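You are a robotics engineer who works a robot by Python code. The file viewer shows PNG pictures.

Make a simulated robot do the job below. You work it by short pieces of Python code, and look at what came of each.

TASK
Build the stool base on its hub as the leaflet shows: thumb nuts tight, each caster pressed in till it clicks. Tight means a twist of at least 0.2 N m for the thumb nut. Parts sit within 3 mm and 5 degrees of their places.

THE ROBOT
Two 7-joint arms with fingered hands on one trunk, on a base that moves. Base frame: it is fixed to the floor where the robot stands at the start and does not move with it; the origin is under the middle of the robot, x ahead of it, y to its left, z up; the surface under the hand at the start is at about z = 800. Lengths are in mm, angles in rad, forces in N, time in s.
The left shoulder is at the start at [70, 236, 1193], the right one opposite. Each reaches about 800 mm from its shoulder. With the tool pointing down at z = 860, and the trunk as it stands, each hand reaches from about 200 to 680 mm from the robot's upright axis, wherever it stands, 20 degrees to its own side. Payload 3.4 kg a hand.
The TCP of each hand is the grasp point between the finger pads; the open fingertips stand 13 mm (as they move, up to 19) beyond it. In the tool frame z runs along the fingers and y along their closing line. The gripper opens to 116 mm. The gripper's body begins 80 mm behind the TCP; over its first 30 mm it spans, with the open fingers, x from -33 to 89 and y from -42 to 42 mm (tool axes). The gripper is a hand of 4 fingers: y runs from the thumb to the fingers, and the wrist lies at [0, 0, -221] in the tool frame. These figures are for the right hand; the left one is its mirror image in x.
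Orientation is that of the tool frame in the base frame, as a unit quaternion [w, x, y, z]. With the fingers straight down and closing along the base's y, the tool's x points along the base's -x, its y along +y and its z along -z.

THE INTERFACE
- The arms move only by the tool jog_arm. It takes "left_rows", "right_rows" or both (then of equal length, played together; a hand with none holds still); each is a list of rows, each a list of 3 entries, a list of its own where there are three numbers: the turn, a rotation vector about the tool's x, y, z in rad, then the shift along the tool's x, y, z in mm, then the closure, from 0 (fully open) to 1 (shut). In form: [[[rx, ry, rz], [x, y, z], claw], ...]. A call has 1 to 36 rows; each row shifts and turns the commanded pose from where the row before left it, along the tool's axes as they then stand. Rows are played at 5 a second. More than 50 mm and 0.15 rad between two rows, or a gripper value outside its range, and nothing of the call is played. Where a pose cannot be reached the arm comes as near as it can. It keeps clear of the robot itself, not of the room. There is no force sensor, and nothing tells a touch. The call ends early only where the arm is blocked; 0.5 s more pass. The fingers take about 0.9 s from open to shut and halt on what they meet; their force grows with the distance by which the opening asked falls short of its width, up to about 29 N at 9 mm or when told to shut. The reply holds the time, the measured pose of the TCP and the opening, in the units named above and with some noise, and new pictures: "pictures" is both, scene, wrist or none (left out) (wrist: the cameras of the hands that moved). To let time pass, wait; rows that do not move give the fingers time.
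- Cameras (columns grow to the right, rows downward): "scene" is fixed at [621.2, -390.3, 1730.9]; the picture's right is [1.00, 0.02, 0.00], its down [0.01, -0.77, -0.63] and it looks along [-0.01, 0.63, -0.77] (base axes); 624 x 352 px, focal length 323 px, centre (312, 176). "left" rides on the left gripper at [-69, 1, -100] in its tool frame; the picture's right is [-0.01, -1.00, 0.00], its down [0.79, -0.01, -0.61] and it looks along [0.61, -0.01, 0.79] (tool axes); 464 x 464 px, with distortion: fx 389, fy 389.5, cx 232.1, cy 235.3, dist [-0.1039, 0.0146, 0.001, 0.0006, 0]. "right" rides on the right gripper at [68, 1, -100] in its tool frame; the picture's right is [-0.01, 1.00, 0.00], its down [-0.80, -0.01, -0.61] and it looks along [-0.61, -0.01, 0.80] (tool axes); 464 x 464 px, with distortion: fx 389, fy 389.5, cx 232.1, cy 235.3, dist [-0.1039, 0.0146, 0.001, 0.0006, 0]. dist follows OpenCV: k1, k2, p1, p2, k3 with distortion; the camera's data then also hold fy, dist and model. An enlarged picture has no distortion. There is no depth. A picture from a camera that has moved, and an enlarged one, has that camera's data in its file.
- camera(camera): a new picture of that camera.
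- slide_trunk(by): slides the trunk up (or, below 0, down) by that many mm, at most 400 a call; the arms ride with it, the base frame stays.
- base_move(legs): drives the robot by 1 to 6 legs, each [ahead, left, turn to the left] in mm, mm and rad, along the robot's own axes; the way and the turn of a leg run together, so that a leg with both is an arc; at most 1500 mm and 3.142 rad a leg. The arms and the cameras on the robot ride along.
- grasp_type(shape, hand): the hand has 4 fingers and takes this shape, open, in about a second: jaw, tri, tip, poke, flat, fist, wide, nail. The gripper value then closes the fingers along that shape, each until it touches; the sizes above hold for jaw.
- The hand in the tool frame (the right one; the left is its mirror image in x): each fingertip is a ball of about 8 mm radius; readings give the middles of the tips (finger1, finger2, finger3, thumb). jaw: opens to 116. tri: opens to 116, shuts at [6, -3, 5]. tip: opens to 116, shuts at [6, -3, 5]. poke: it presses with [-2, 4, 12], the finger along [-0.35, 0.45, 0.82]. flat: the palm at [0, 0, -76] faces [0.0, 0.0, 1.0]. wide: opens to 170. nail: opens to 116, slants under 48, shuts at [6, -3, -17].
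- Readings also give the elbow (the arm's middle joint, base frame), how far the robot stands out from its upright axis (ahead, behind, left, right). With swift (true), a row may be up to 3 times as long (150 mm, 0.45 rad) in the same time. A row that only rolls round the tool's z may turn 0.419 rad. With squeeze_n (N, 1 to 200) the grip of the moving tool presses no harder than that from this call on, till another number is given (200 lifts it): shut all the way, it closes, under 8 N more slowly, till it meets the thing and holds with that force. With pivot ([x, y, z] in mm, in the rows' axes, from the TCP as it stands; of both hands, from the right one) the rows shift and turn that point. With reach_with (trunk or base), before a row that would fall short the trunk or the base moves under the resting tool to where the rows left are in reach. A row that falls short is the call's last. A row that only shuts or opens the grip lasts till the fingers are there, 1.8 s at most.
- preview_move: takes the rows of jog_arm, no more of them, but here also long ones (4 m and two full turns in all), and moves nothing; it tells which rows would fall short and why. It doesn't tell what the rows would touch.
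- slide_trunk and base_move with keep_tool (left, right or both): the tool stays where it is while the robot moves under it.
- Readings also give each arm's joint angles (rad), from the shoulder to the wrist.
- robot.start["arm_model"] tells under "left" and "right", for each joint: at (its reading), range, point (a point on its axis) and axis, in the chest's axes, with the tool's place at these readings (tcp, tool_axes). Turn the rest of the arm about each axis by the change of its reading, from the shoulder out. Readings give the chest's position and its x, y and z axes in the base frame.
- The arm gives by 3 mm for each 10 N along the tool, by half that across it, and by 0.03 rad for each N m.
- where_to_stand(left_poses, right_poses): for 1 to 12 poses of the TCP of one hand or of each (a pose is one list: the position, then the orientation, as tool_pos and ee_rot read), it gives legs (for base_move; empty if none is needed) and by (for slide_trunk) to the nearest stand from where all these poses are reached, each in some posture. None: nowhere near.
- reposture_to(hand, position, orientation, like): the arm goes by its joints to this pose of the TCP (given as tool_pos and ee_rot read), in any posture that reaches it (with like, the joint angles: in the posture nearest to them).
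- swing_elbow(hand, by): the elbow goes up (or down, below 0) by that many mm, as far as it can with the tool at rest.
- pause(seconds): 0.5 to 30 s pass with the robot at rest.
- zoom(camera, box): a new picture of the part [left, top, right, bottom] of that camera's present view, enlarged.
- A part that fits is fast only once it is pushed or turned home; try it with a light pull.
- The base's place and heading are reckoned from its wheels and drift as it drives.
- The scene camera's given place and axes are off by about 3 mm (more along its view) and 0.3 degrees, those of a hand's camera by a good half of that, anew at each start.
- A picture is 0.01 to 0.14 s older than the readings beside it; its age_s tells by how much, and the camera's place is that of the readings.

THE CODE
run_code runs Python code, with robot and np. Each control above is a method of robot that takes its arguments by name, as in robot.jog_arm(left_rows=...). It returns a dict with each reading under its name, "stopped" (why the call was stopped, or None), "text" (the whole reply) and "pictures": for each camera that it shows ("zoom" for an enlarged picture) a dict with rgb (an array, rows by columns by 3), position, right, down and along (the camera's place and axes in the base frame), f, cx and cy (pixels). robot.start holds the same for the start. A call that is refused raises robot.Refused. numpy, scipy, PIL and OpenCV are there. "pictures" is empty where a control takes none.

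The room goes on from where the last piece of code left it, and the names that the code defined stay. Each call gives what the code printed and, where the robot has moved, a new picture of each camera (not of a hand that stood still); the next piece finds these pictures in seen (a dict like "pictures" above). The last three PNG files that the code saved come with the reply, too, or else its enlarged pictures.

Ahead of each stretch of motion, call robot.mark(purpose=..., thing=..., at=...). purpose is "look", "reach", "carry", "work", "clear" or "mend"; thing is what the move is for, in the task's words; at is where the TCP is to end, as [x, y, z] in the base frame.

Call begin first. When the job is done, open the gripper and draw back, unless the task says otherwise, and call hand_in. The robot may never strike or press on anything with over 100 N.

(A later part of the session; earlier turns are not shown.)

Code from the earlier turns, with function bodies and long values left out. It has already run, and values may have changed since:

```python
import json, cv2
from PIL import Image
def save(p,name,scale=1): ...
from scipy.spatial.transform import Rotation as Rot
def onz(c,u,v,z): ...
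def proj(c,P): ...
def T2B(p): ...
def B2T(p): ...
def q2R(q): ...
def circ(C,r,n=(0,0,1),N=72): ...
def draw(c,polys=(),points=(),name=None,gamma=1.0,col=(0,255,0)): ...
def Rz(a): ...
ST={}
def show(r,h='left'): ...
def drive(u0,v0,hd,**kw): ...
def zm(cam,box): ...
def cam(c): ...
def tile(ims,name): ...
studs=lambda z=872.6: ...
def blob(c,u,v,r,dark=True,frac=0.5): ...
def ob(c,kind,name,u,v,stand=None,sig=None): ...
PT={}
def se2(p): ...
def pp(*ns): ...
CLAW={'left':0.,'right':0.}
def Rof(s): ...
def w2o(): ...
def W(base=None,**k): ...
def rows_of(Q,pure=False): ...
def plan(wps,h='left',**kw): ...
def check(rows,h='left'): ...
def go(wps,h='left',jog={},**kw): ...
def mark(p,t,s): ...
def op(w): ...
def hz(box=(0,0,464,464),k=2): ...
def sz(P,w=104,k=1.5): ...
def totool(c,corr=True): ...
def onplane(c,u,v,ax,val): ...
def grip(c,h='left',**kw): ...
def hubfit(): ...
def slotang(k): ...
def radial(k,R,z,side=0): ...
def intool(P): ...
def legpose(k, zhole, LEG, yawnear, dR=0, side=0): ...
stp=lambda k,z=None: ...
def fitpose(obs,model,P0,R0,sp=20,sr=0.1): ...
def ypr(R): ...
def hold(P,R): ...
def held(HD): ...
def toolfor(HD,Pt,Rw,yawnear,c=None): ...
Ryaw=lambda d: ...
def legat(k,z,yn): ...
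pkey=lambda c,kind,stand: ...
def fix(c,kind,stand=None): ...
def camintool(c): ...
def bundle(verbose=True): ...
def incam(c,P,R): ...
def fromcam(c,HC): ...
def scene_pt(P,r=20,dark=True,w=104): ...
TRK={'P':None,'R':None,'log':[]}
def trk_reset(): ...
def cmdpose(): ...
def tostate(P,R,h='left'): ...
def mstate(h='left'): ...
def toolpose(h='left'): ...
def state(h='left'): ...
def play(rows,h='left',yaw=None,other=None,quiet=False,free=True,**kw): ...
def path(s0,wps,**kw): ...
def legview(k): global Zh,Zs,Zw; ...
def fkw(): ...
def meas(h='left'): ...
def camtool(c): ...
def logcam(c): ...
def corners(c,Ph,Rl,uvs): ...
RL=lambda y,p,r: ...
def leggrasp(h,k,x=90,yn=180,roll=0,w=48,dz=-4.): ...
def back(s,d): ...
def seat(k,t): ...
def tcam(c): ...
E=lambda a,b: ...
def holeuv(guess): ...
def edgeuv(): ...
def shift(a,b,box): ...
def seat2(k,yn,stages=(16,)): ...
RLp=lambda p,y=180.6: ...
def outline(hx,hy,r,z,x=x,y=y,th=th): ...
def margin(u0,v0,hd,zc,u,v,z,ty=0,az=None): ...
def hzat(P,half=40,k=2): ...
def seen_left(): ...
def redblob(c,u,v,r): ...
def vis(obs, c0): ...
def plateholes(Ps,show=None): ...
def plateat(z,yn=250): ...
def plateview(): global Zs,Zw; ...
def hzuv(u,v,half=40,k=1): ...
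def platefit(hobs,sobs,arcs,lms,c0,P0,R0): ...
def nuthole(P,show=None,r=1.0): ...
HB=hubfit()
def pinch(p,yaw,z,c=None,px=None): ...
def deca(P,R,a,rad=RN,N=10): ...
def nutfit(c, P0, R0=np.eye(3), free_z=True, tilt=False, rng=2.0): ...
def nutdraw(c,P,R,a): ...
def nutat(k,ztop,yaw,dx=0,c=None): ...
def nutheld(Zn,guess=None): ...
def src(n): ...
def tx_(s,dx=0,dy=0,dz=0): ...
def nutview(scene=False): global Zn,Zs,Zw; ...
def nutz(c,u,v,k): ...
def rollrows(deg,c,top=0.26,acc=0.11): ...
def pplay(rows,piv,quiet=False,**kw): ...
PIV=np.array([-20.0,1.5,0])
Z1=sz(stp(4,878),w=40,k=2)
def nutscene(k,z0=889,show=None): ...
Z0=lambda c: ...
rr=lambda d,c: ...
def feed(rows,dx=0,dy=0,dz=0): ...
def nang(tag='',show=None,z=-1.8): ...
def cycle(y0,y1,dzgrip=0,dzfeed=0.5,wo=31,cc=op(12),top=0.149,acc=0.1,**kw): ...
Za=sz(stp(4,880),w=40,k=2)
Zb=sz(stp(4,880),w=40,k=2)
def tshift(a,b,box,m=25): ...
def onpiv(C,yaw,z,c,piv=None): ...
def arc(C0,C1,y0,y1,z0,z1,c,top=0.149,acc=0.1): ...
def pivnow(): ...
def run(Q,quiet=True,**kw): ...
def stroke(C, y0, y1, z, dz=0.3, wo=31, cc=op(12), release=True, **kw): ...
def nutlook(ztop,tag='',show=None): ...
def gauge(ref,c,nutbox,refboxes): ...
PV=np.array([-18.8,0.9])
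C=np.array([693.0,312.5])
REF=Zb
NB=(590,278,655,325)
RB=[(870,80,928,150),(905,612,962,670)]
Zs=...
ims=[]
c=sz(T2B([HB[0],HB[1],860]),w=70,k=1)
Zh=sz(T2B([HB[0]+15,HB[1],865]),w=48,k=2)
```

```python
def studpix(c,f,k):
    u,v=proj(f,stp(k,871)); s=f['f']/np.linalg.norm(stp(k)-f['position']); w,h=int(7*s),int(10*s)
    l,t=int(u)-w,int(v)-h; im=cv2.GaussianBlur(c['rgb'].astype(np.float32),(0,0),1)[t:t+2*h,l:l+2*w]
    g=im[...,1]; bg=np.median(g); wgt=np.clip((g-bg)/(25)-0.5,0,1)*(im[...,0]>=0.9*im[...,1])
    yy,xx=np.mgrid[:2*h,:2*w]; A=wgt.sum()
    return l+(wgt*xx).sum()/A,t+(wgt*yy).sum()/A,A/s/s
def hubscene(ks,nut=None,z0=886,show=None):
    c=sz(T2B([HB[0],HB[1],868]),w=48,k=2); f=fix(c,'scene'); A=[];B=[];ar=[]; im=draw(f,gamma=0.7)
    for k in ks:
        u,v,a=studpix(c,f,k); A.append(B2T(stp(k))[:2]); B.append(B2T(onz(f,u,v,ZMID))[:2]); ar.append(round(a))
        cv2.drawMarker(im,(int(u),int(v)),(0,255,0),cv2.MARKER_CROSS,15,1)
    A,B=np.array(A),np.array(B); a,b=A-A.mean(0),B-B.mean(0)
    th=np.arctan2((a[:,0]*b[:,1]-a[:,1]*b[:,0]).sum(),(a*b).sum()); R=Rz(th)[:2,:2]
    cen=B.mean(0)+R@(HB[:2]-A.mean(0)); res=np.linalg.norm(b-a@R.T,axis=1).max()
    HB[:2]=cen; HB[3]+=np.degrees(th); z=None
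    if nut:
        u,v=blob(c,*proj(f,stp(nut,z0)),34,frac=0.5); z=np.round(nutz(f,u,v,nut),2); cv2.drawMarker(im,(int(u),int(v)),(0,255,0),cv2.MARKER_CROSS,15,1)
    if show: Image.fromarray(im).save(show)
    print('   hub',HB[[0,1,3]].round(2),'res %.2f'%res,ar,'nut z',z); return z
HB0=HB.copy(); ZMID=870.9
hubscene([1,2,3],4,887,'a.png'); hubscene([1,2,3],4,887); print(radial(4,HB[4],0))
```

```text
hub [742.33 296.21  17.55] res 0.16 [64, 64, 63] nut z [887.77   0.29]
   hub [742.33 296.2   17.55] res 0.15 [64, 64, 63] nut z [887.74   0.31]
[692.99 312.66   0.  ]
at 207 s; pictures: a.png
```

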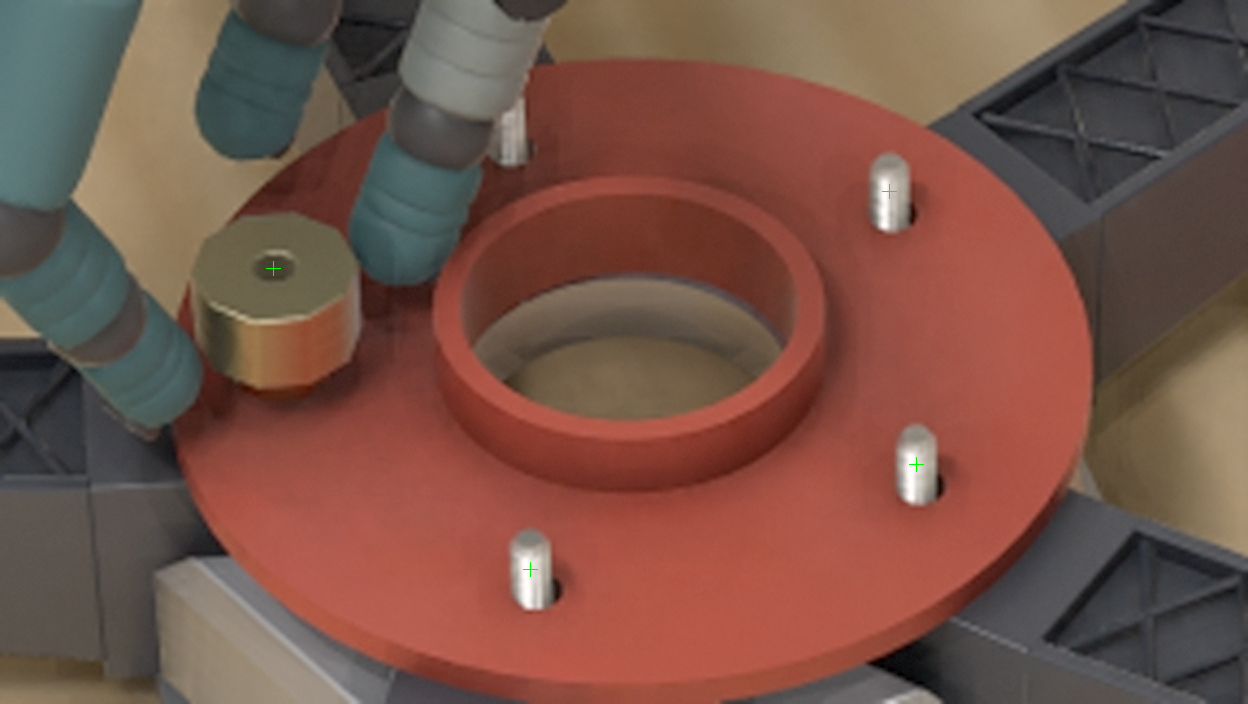

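```python
C=np.array([692.5,312.0]); zt=887.75
for i in range(4):
    stroke(C,213,113,zt+0.8,dz=0.25,squeeze_n=8)
    z=hubscene([1,2,3],4,zt,'b.png'); zt=z[0]; nutlook(zt,show='a.png')
```

```text
hub [742.34 296.22  17.53] res 0.14 [64, 64, 63] nut z [887.42   0.32]
t 214.6  angle 30.6 inhand -10.3 intool [-19.6  -1.   -0.6] C(cmd) [691.1 310.5] C(meas) [694.2 312.5]
   hub [742.33 296.21  17.52] res 0.14 [64, 64, 63] nut z [887.12   0.32]
t 222.3  angle 5.6 inhand 0.7 intool [-20.   -1.3   0.6] C(cmd) [691.  310.1] C(meas) [691.5 313.2]
   hub [742.34 296.22  17.51] res 0.14 [64, 63, 63] nut z [886.91   0.26]
t 230.3  angle 23.0 inhand -17.7 intool [-20.8  -2.5   0. ] C(cmd) [690.1 308.8] C(meas) [693.7 313.4]
   hub [742.32 296.21  17.49] res 0.13 [64, 63, 63] nut z [886.66   0.29]
t 238.1  angle 30.7 inhand -10.1 intool [-21.1  -3.6   0.4] C(cmd) [689.3 308.1] C(meas) [692.4 313.4]
at 238 s; pictures: scene, left, b.png, a.png
```

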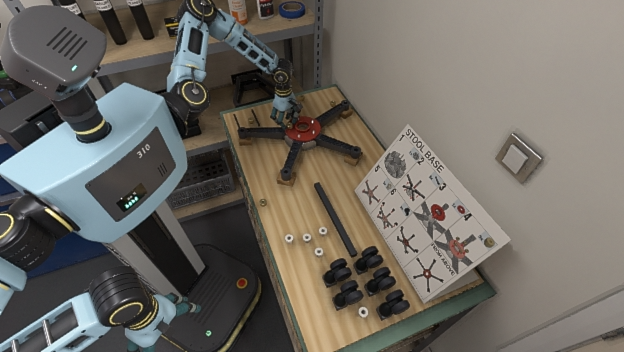

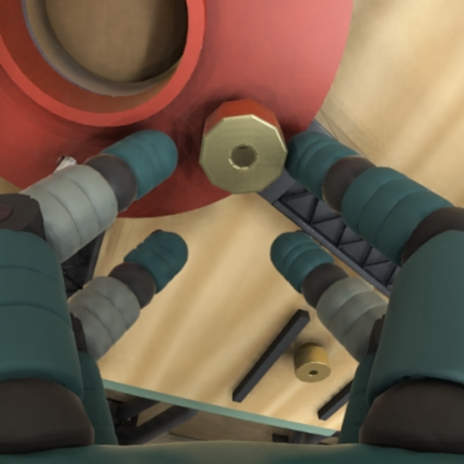

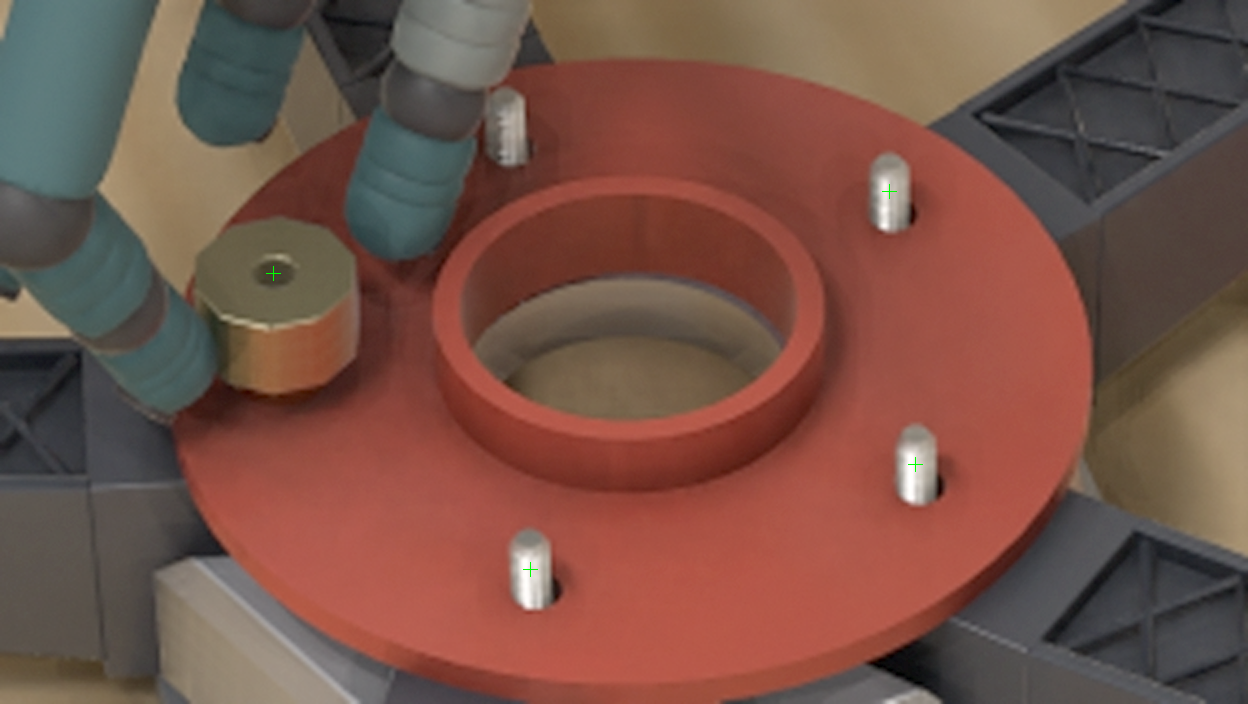

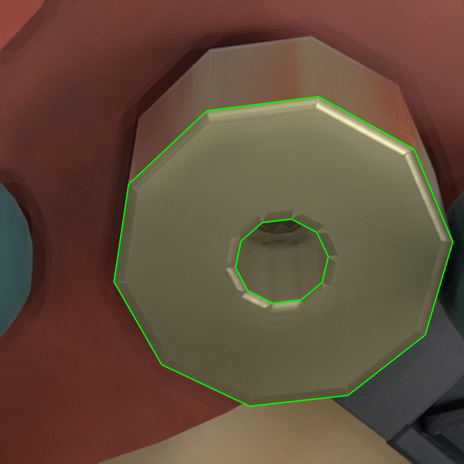

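```python
import re
def pv(rows,**kw):
    t=robot.preview_move(left_rows=rows,**kw)['text']; return np.array(eval(t[t.index('[['):t.rindex(']]')+2])).mean(0)
c=CLAW['left']; p0=pv([Z0(c)]); Rm=q2R(ST['left_ee_rot'])
print(Rm.T@(pv([[[0,0,0],[0.44,0.14,0.04],c]]*36)-p0))
s=state(); Q=arc(pivnow(),pivnow(),113,213,s[2],s[2],c)+arc(pivnow(),pivnow(),213,113,s[2],s[2],c)
rows=rows_of(np.array([s]+Q)); print(Rm.T@(pv(rows)-p0)); print(np.array([r[0]+r[1] for r in rows]).round(4)[[0,1,5,12,13,14,20]])
print(state(),mstate())
print(p0, np.array(ST['left_tool_pos'])+Rm@np.mean(ST['left_fingertips'],0))
```

```text
[14.25  3.62 -0.09]
[ 0.16  0.89 -0.  ]
[[-0.   -0.   -0.09 -0.17 -1.78  0.  ]
 [-0.   -0.   -0.14 -0.31 -2.64  0.  ]
 [ 0.    0.   -0.14 -0.31 -2.64  0.  ]
 [-0.    0.   -0.09 -0.17 -1.78  0.  ]
 [-0.    0.    0.09  0.    1.79 -0.  ]
 [-0.    0.    0.14 -0.06  2.66 -0.  ]
 [ 0.    0.    0.14 -0.06  2.66 -0.  ]]
[684.33 328.95 887.46 113.     0.     0.     0.73] [687.51 334.37 887.4  112.96  -0.02  -0.36   0.73]
[501.   575.25 881.25] [500.53 574.93 881.8 ]
at 238 s; pictures: scene
```

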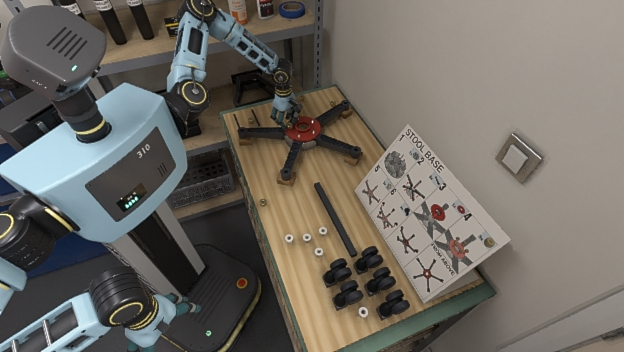

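```python
def rows_of(Q,pure=False):
    rows=[]; R0=Rof(Q[0]); P0=T2B(Q[0][:3]); 
    for a,b in zip(Q[:-1],Q[1:]):
        if np.allclose(a[:6],b[:6],atol=1e-6): rows.append(Z0(np.clip(b[6],0,1))); continue
        rv=np.round(Rot.from_matrix(R0.T@Rof(b)).as_rotvec(),3)
        if np.linalg.norm(rv)>0.1499: rv=np.trunc(rv*0.1499/np.linalg.norm(rv)*1000)/1000
        dp=np.round(R0.T@(T2B(b[:3])-P0),1); P0=P0+R0@dp; R0=R0@Rot.from_rotvec(rv).as_matrix()
        rows.append([[float(x) for x in rv],[float(x) for x in dp],float(np.clip(b[6],0,1))])
    return rows
for d in (0.0104,0.0100,0.011):
    print(d,(Rm.T@(pv([[[0,0,d],[0,0,0],c]]*36,pivot=[-200,0,0])-p0)).round(1))
TRK['P']=TRK['P']+T2B([3.5,4.9,0]); print(state())
C=radial(4,HB[4],0)[:2]; print(C)
for i in range(3):
    stroke(C,213,113,zt+0.8,dz=0.25,squeeze_n=8)
    z=hubscene([1,2,3],4,zt,'b.png'); zt=z[0]; nutlook(zt,show='a.png')
```

```text
0.0104 [-14.3  73.8   0.1]
0.01 [-12.8  70.3   0.1]
0.011 [-15.7  77.3   0.1]
[687.8  333.88 887.48 113.     0.     0.     0.73]
[693.   312.72]
   hub [742.32 296.21  17.52] res 0.15 [64, 64, 63] nut z [886.38   0.29]
t 245.4  angle 13.2 inhand 8.3 intool [-17.7   0.7   1.3] C(cmd) [692.4 313.7] C(meas) [692.1 313.8]
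   hub [742.33 296.22  17.51] res 0.13 [64, 64, 63] nut z [886.14   0.28]
t 253.1  angle 26.8 inhand -14.1 intool [-19.3   1.   -1. ] C(cmd) [693.2 312.3] C(meas) [694.  311.3]
   hub [742.32 296.18  17.51] res 0.14 [64, 64, 63] nut z [885.91   0.26]
t 260.8  angle 32.1 inhand -8.9 intool [-19.    1.1  -0.4] C(cmd) [693.3 312.6] C(meas) [693.9 311.3]
at 261 s; pictures: scene, left, b.png, a.png
```

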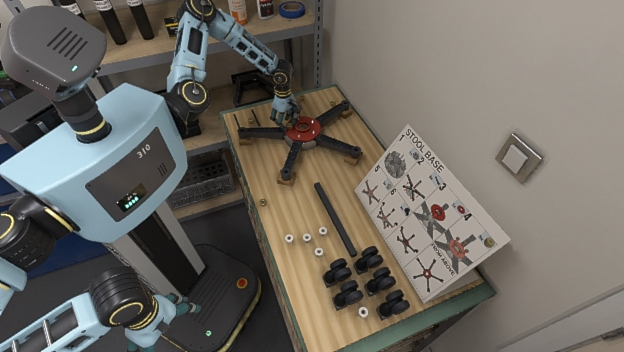

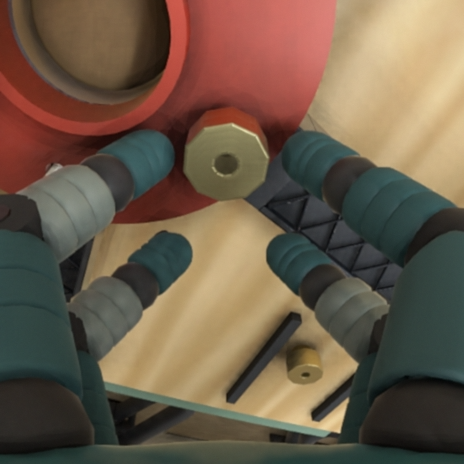

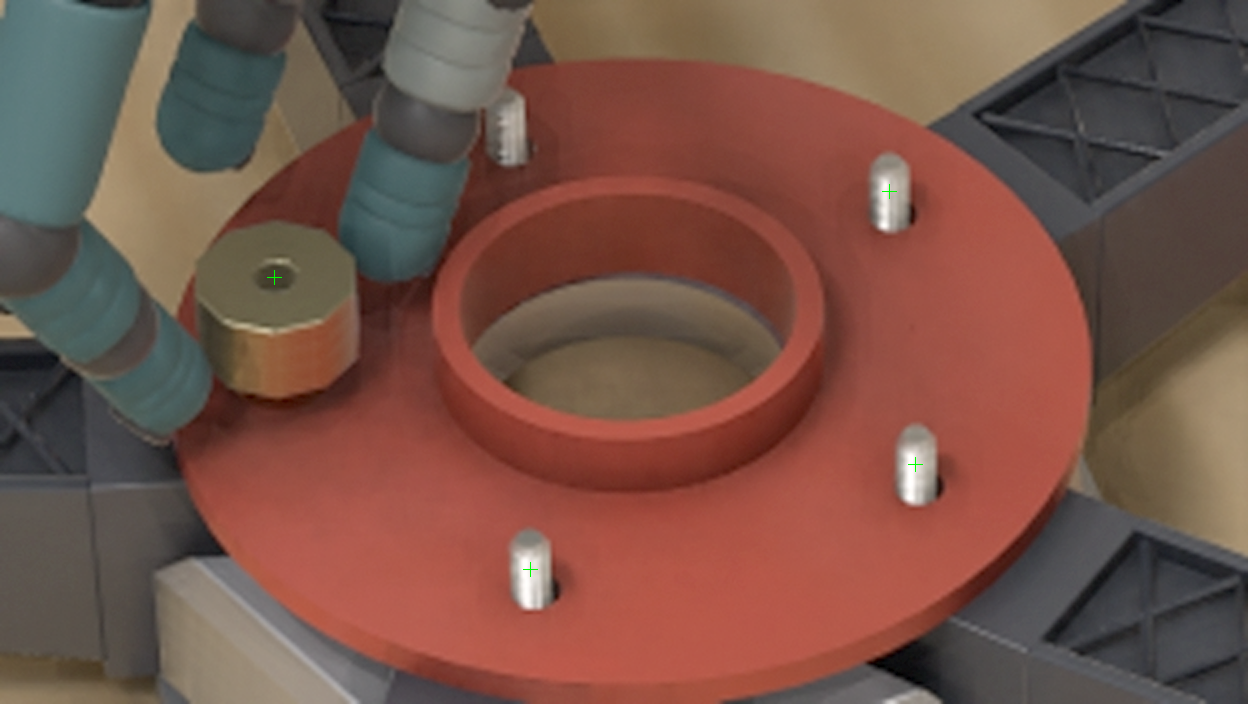

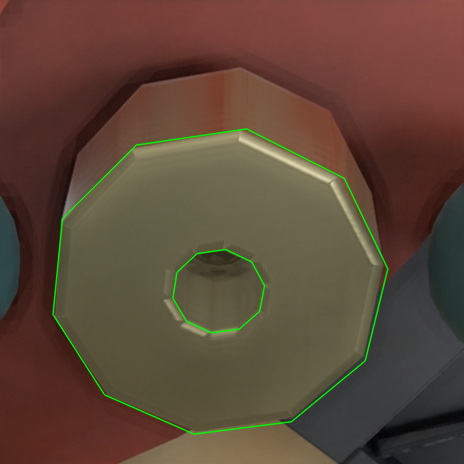

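```python
for i in range(6):
    stroke(C,212,112,zt+0.8,dz=0.25,squeeze_n=8)
    z=hubscene([1,2,3],4,zt,'b.png'); d=zt-z[0]; zt=z[0]; nutlook(zt,show='a.png')
    if d<0.13: break
```

```text
hub [742.34 296.12  17.46] res 0.13 [64, 65, 64] nut z [885.93   0.29]
t 268.3  angle 32.1 inhand -7.6 intool [-19.    0.3  -1.2] C(cmd) [692.5 312.2] C(meas) [693.4 313.5]
at 268 s; pictures: scene, b.png, a.png
```

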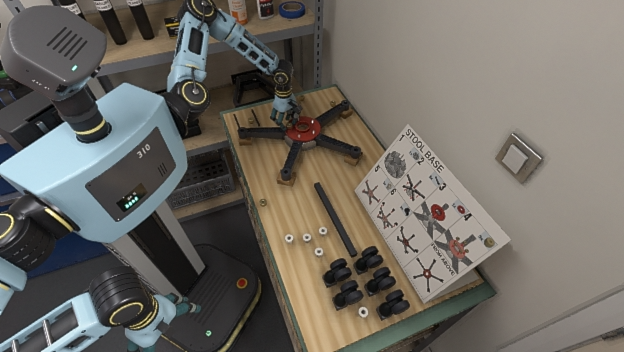

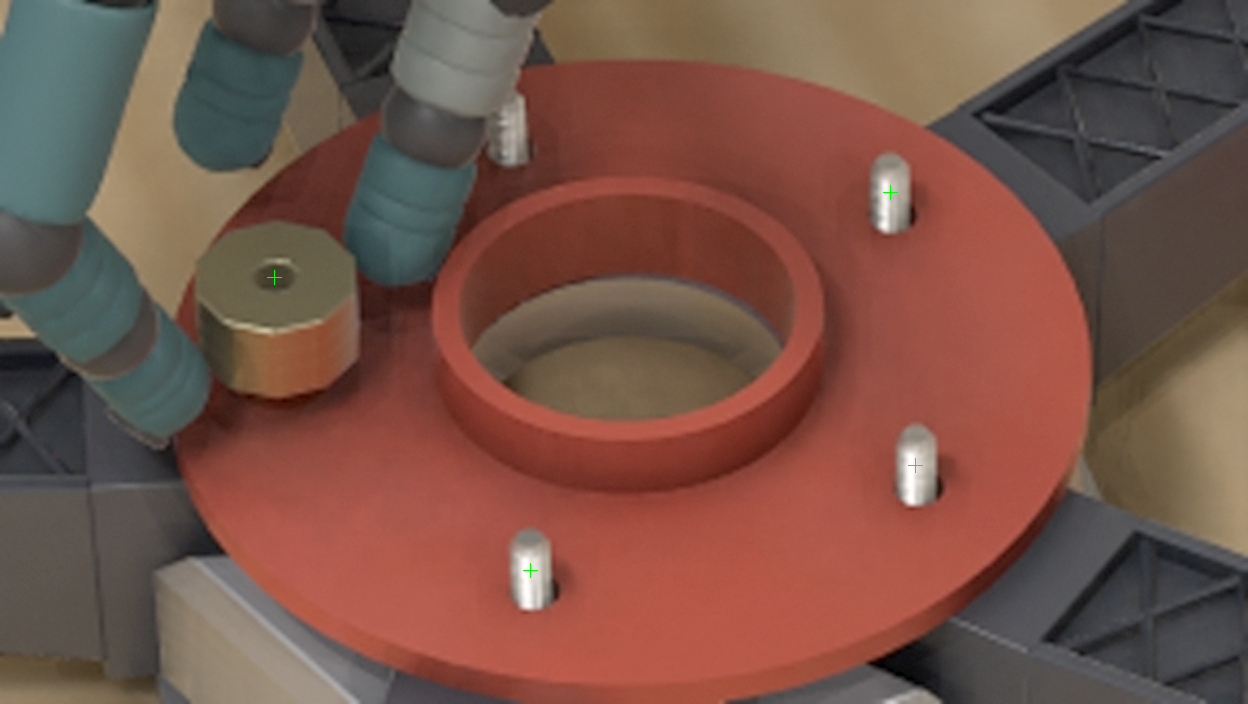

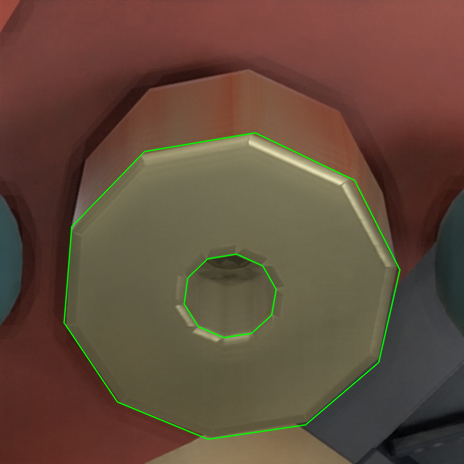

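```python
C=radial(4,HB[4],0)[:2]
stroke(C,176,176-45,zt-0.8,dz=0,cc=1.0,release=False,squeeze_n=200)
print(ST['left_fingertips'],(mstate()-state()).round(1))
z=hubscene([1,2,3],4,zt,'b.png'); nutlook(zt,show='a.png')
```

```text
[[-19.5, 18.0, 3.7], [18.8, 5.4, 2.8], [18.9, -4.4, 3.1], [-19.8, -16.4, 3.0]] [-1.3  0.3 -0.8  0.1 -0.1  0.1  0. ]
   hub [742.34 296.13  17.46] res 0.11 [67, 64, 65] nut z [885.82   0.24]
t 273.0  angle 10.6 inhand -12.7 intool [-20.    1.4  -3. ] C(cmd) [694.2 312.1] C(meas) [693.  312.8]
at 273 s; pictures: scene, left, b.png, a.png
```

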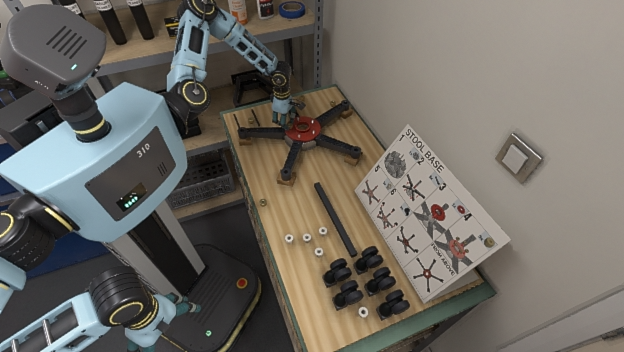

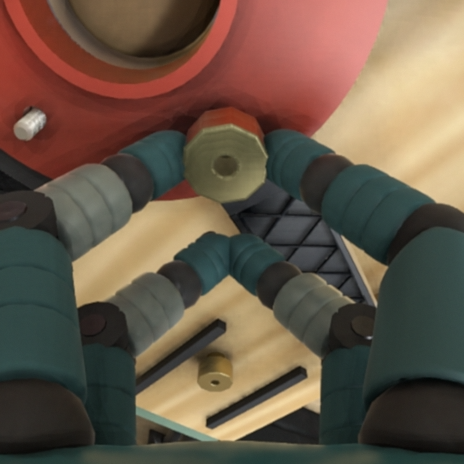

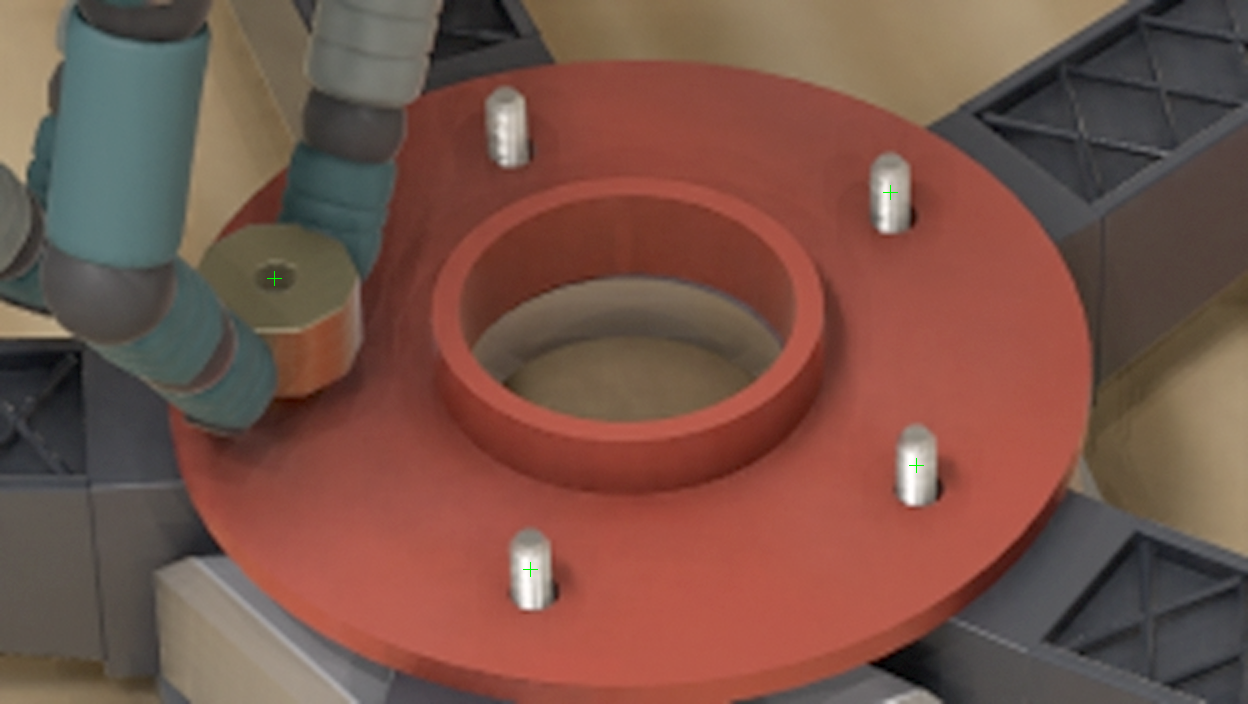

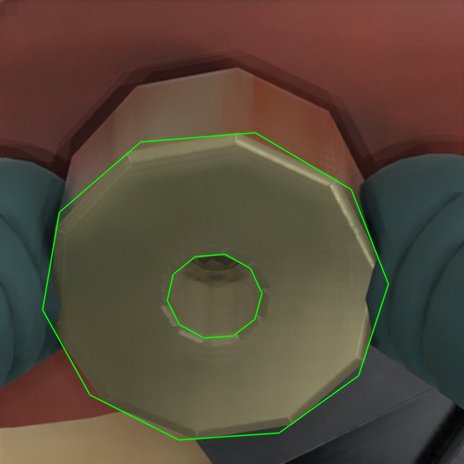

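```python
def nutang(ztop,show=None,tag=''):
    # angle and place from the far and near edges only is fragile; fit with free height
    c=hzuv(230,150,60,1); f=fix(c,'left'); Pt,Rt=camtool(c)
    P0=Pt+Rt@np.array([PV[0],PV[1],0]); P0[2]=ztop
    P,R,a=nutfit(f,P0,free_z=True,rng=2.7)
    if show: Image.fromarray(nutdraw(f,P,R,a)).save(show)
    print(tag,'angle %.1f'%a,(Rt.T@(P-Pt)).round(1)); return a
nutang(zt,'c.png','before')
s=state(); run(arc(C,C,s[3],114,s[2],s[2],1.0))
print(ST['left_fingertips'],(mstate()-state()).round(1))
nutang(zt,'a.png','after')
z=hubscene([1,2,3],4,zt,'b.png')
```

```text
before angle 16.5 [-19.    1.4  -1.1]
[[-19.5, 18.0, 3.7], [18.8, 5.4, 2.8], [18.9, -4.4, 3.1], [-20.1, -15.3, 3.0]] [-1.1  2.7 -0.6  0.7  0.1  0.2  0. ]
after angle 2.7 [-19.1   1.4  -1.1]
   hub [742.36 296.09  17.44] res 0.11 [65, 65, 65] nut z [885.81   0.29]
at 274 s; pictures: scene, left, c.png, a.png, b.png
```

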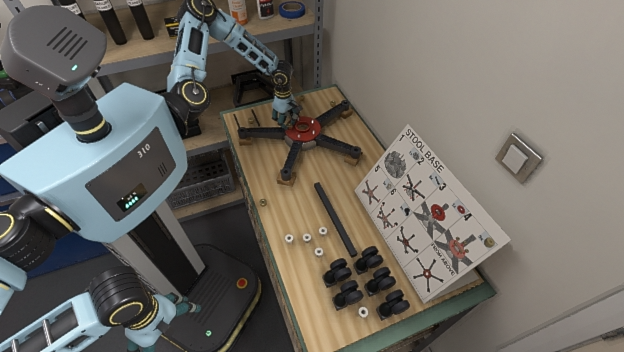

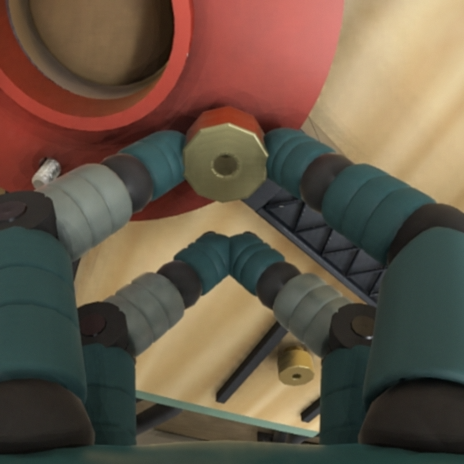

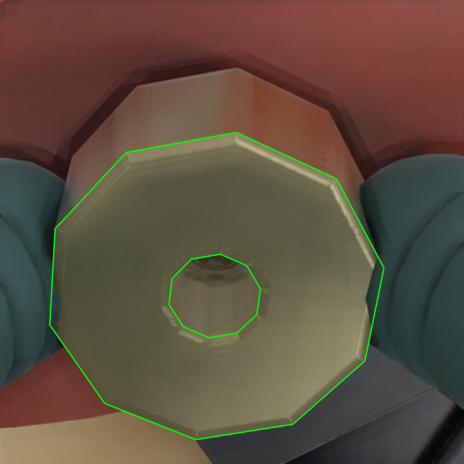

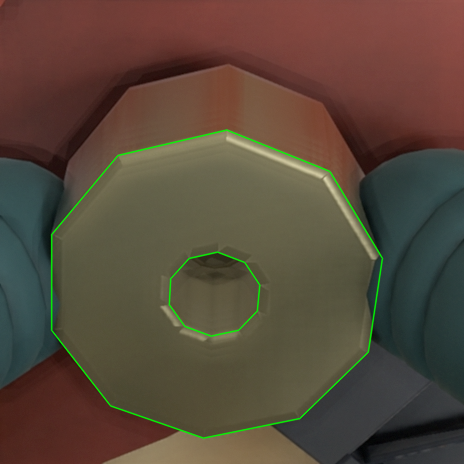

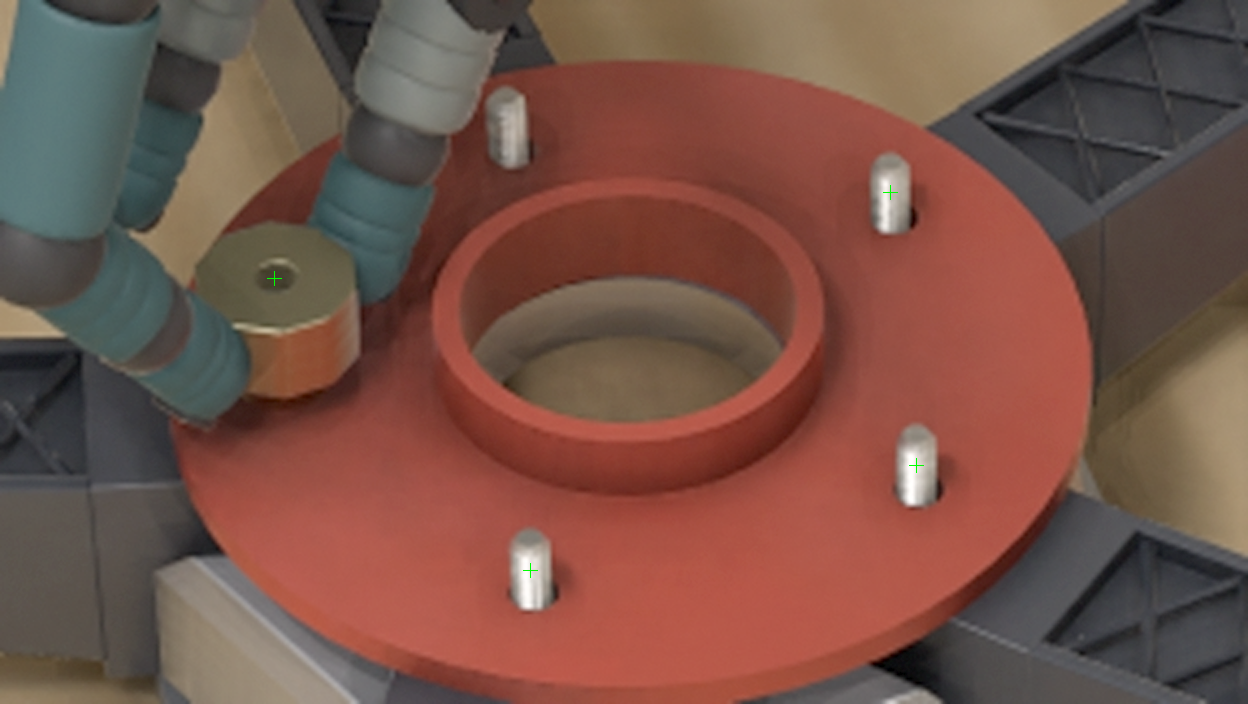

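```python
grip(op(31),quiet=True); a=nutang(zt,None,'open')
y0=a+36*np.round((185-a)/36); print(y0)
s=state(); g=onpiv(C,y0,zt-0.8,1.0)
run(arc(pivnow(),C,s[3],y0,s[2],zt-0.8,op(31))+[g,g]); nutang(zt,None,'closed'); print((mstate()-state()).round(2))
for i in range(3):
    s=state(); run(arc(C,C,s[3],s[3]-16,s[2],s[2],1.0))
    print(ST['left_fingertips'],(mstate()-state()).round(2)); nutang(zt,'a.png','after')
z=hubscene([1,2,3],4,zt,'b.png')
```

```text
open angle 3.0 [-18.2   1.1  -1.3]
183.01975791673232
closed angle 3.0 [-18.1   1.7  -0.6]
[ 0.78 -0.49 -0.58  0.01 -0.11 -0.03  0.  ]
[[-18.7, 18.2, 4.6], [19.1, 4.9, 2.7], [19.0, -5.2, 3.0], [-19.9, -14.9, 2.5]] [ 1.2  -0.39 -0.58  0.08 -0.11 -0.01  0.  ]
after angle 3.0 [-18.1   1.9  -1.6]
[[-18.9, 17.1, 2.0], [19.1, 4.9, 2.7], [19.0, -5.2, 3.0], [-19.0, -15.7, 3.2]] [ 4.23 -2.84 -1.58 -0.22 -0.12 -0.11  0.  ]
after angle 32.5 [-21.   -1.1  -3.7]
[[-19.0, 16.5, 3.4], [19.1, 4.9, 2.7], [19.0, -5.2, 3.0], [-19.6, -13.7, 2.8]] [ 4.02 -2.08 -0.58  0.05 -0.18 -0.32  0.  ]
after angle 2.0 [-18.9  -1.2  -2.2]
   hub [742.3  296.11  17.41] res 0.06 [68, 64, 67] nut z [886.16   0.68]
at 282 s; pictures: scene, left, a.png, b.png
```

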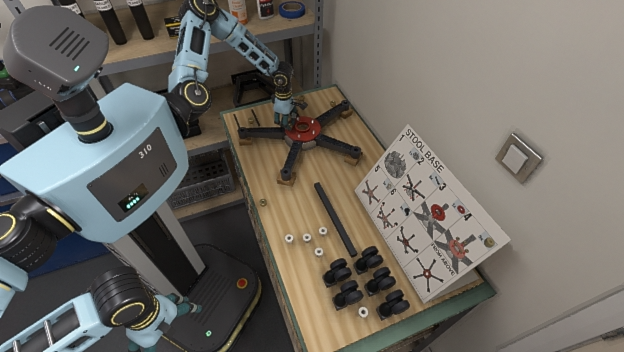

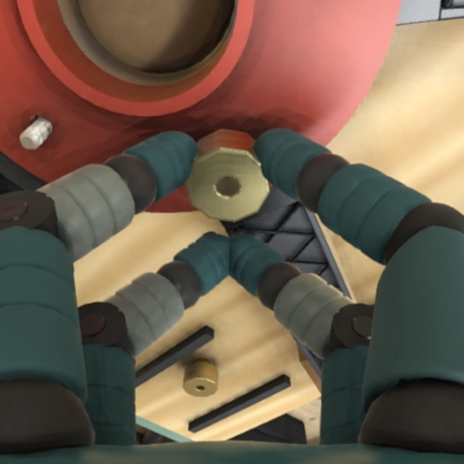

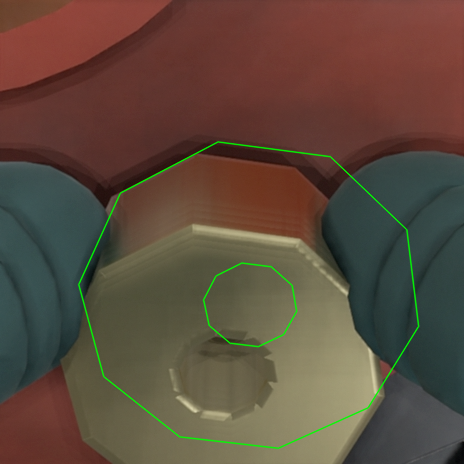

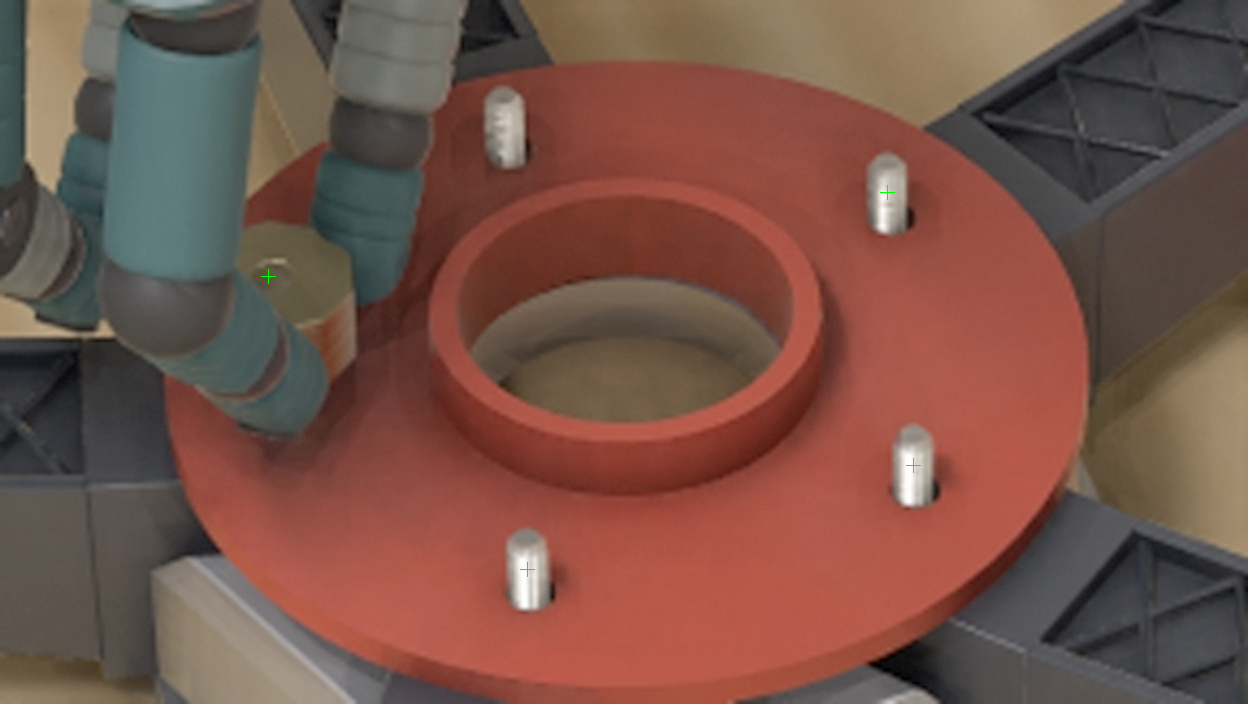

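```python
grip(op(33)); a=nutang(zt,'a.png','open')
z=hubscene([1,2,3],4,zt,'b.png')
```

```text
t 283.6 rows 1 cmd [679.06 325.3  885.18 135.06   0.     0.  ] meas-cmd [-0.07 -0.45 -0.58 -0.17  0.02  0.11] grip 31.9 
   q [ 0.76  2.32 -1.57  2.04 -1.29  0.8  -1.88] elbowT [ 466.  402. 1312.] chest 1192.2
open angle 1.2 [-17.9   1.5  -0.7]
   hub [742.29 296.06  17.41] res 0.09 [67, 64, 64] nut z [886.01   0.17]
at 284 s; pictures: scene, left, a.png, b.png
```

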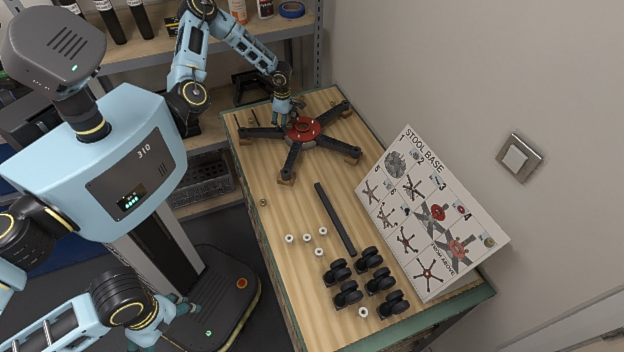

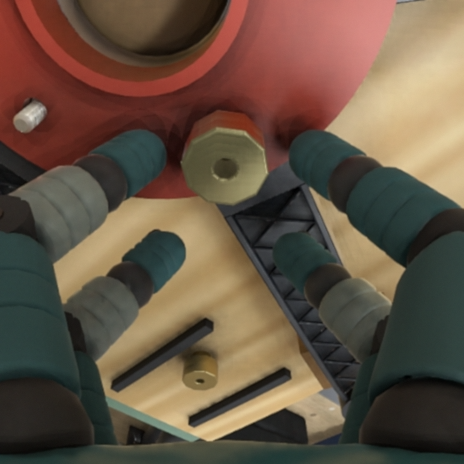

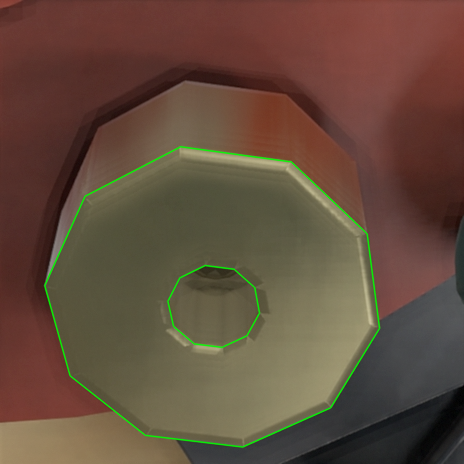

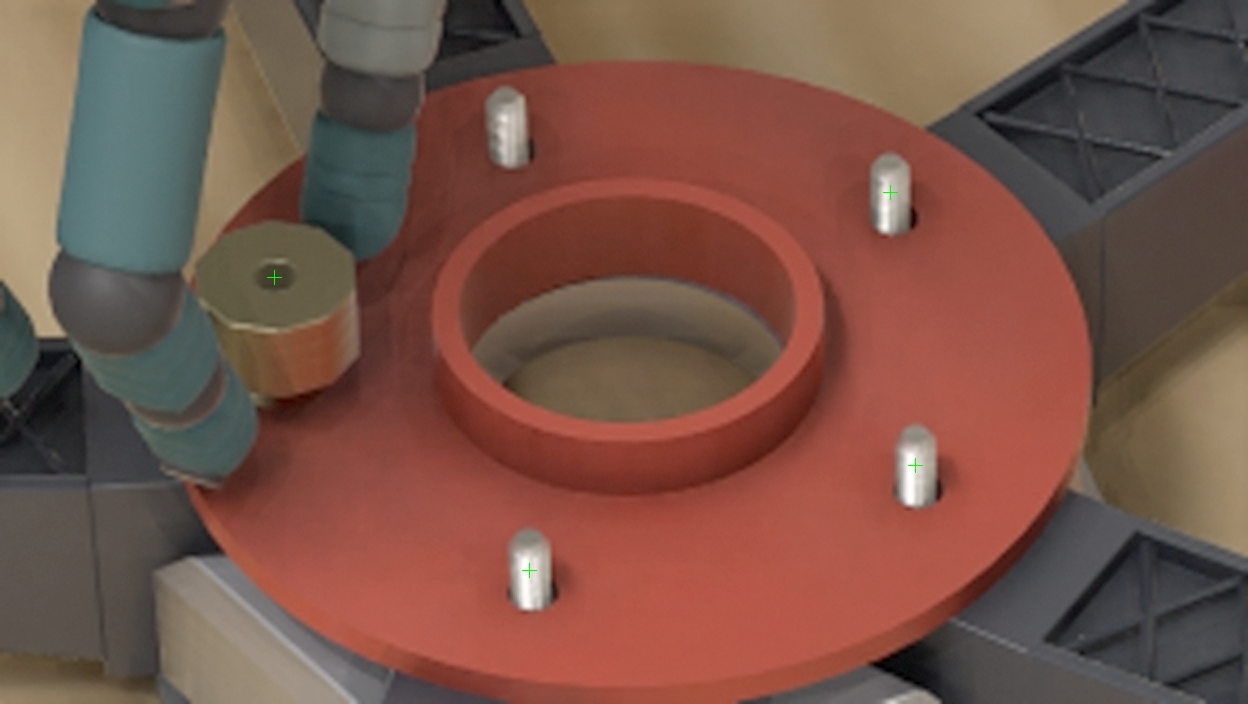

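```python
Zw=hz(); draw(fix(Zw,'left'),points=[PT['N2'],stp(5)],name='a.png',gamma=0.8)
Zs=sz(T2B([565,460,820]),w=60,k=2); draw(fix(Zs,'scene'),points=[PT['N2']],name='b.png',gamma=0.7)
Zn=hzat(PT['N2'],35,2); draw(fix(Zn,'left'),points=[PT['N2']],name='c.png',gamma=0.8)
for n in ('N1','N2','N4','N5'): print(n,B2T(PT[n]))
```

```text
N1 [499.33  37.82 834.99]
N2 [572.21 460.88 835.38]
N4 [824.43 522.89 835.3 ]
N5 [937.34 433.14 835.3 ]
at 284 s; pictures: a.png, b.png, c.png
```

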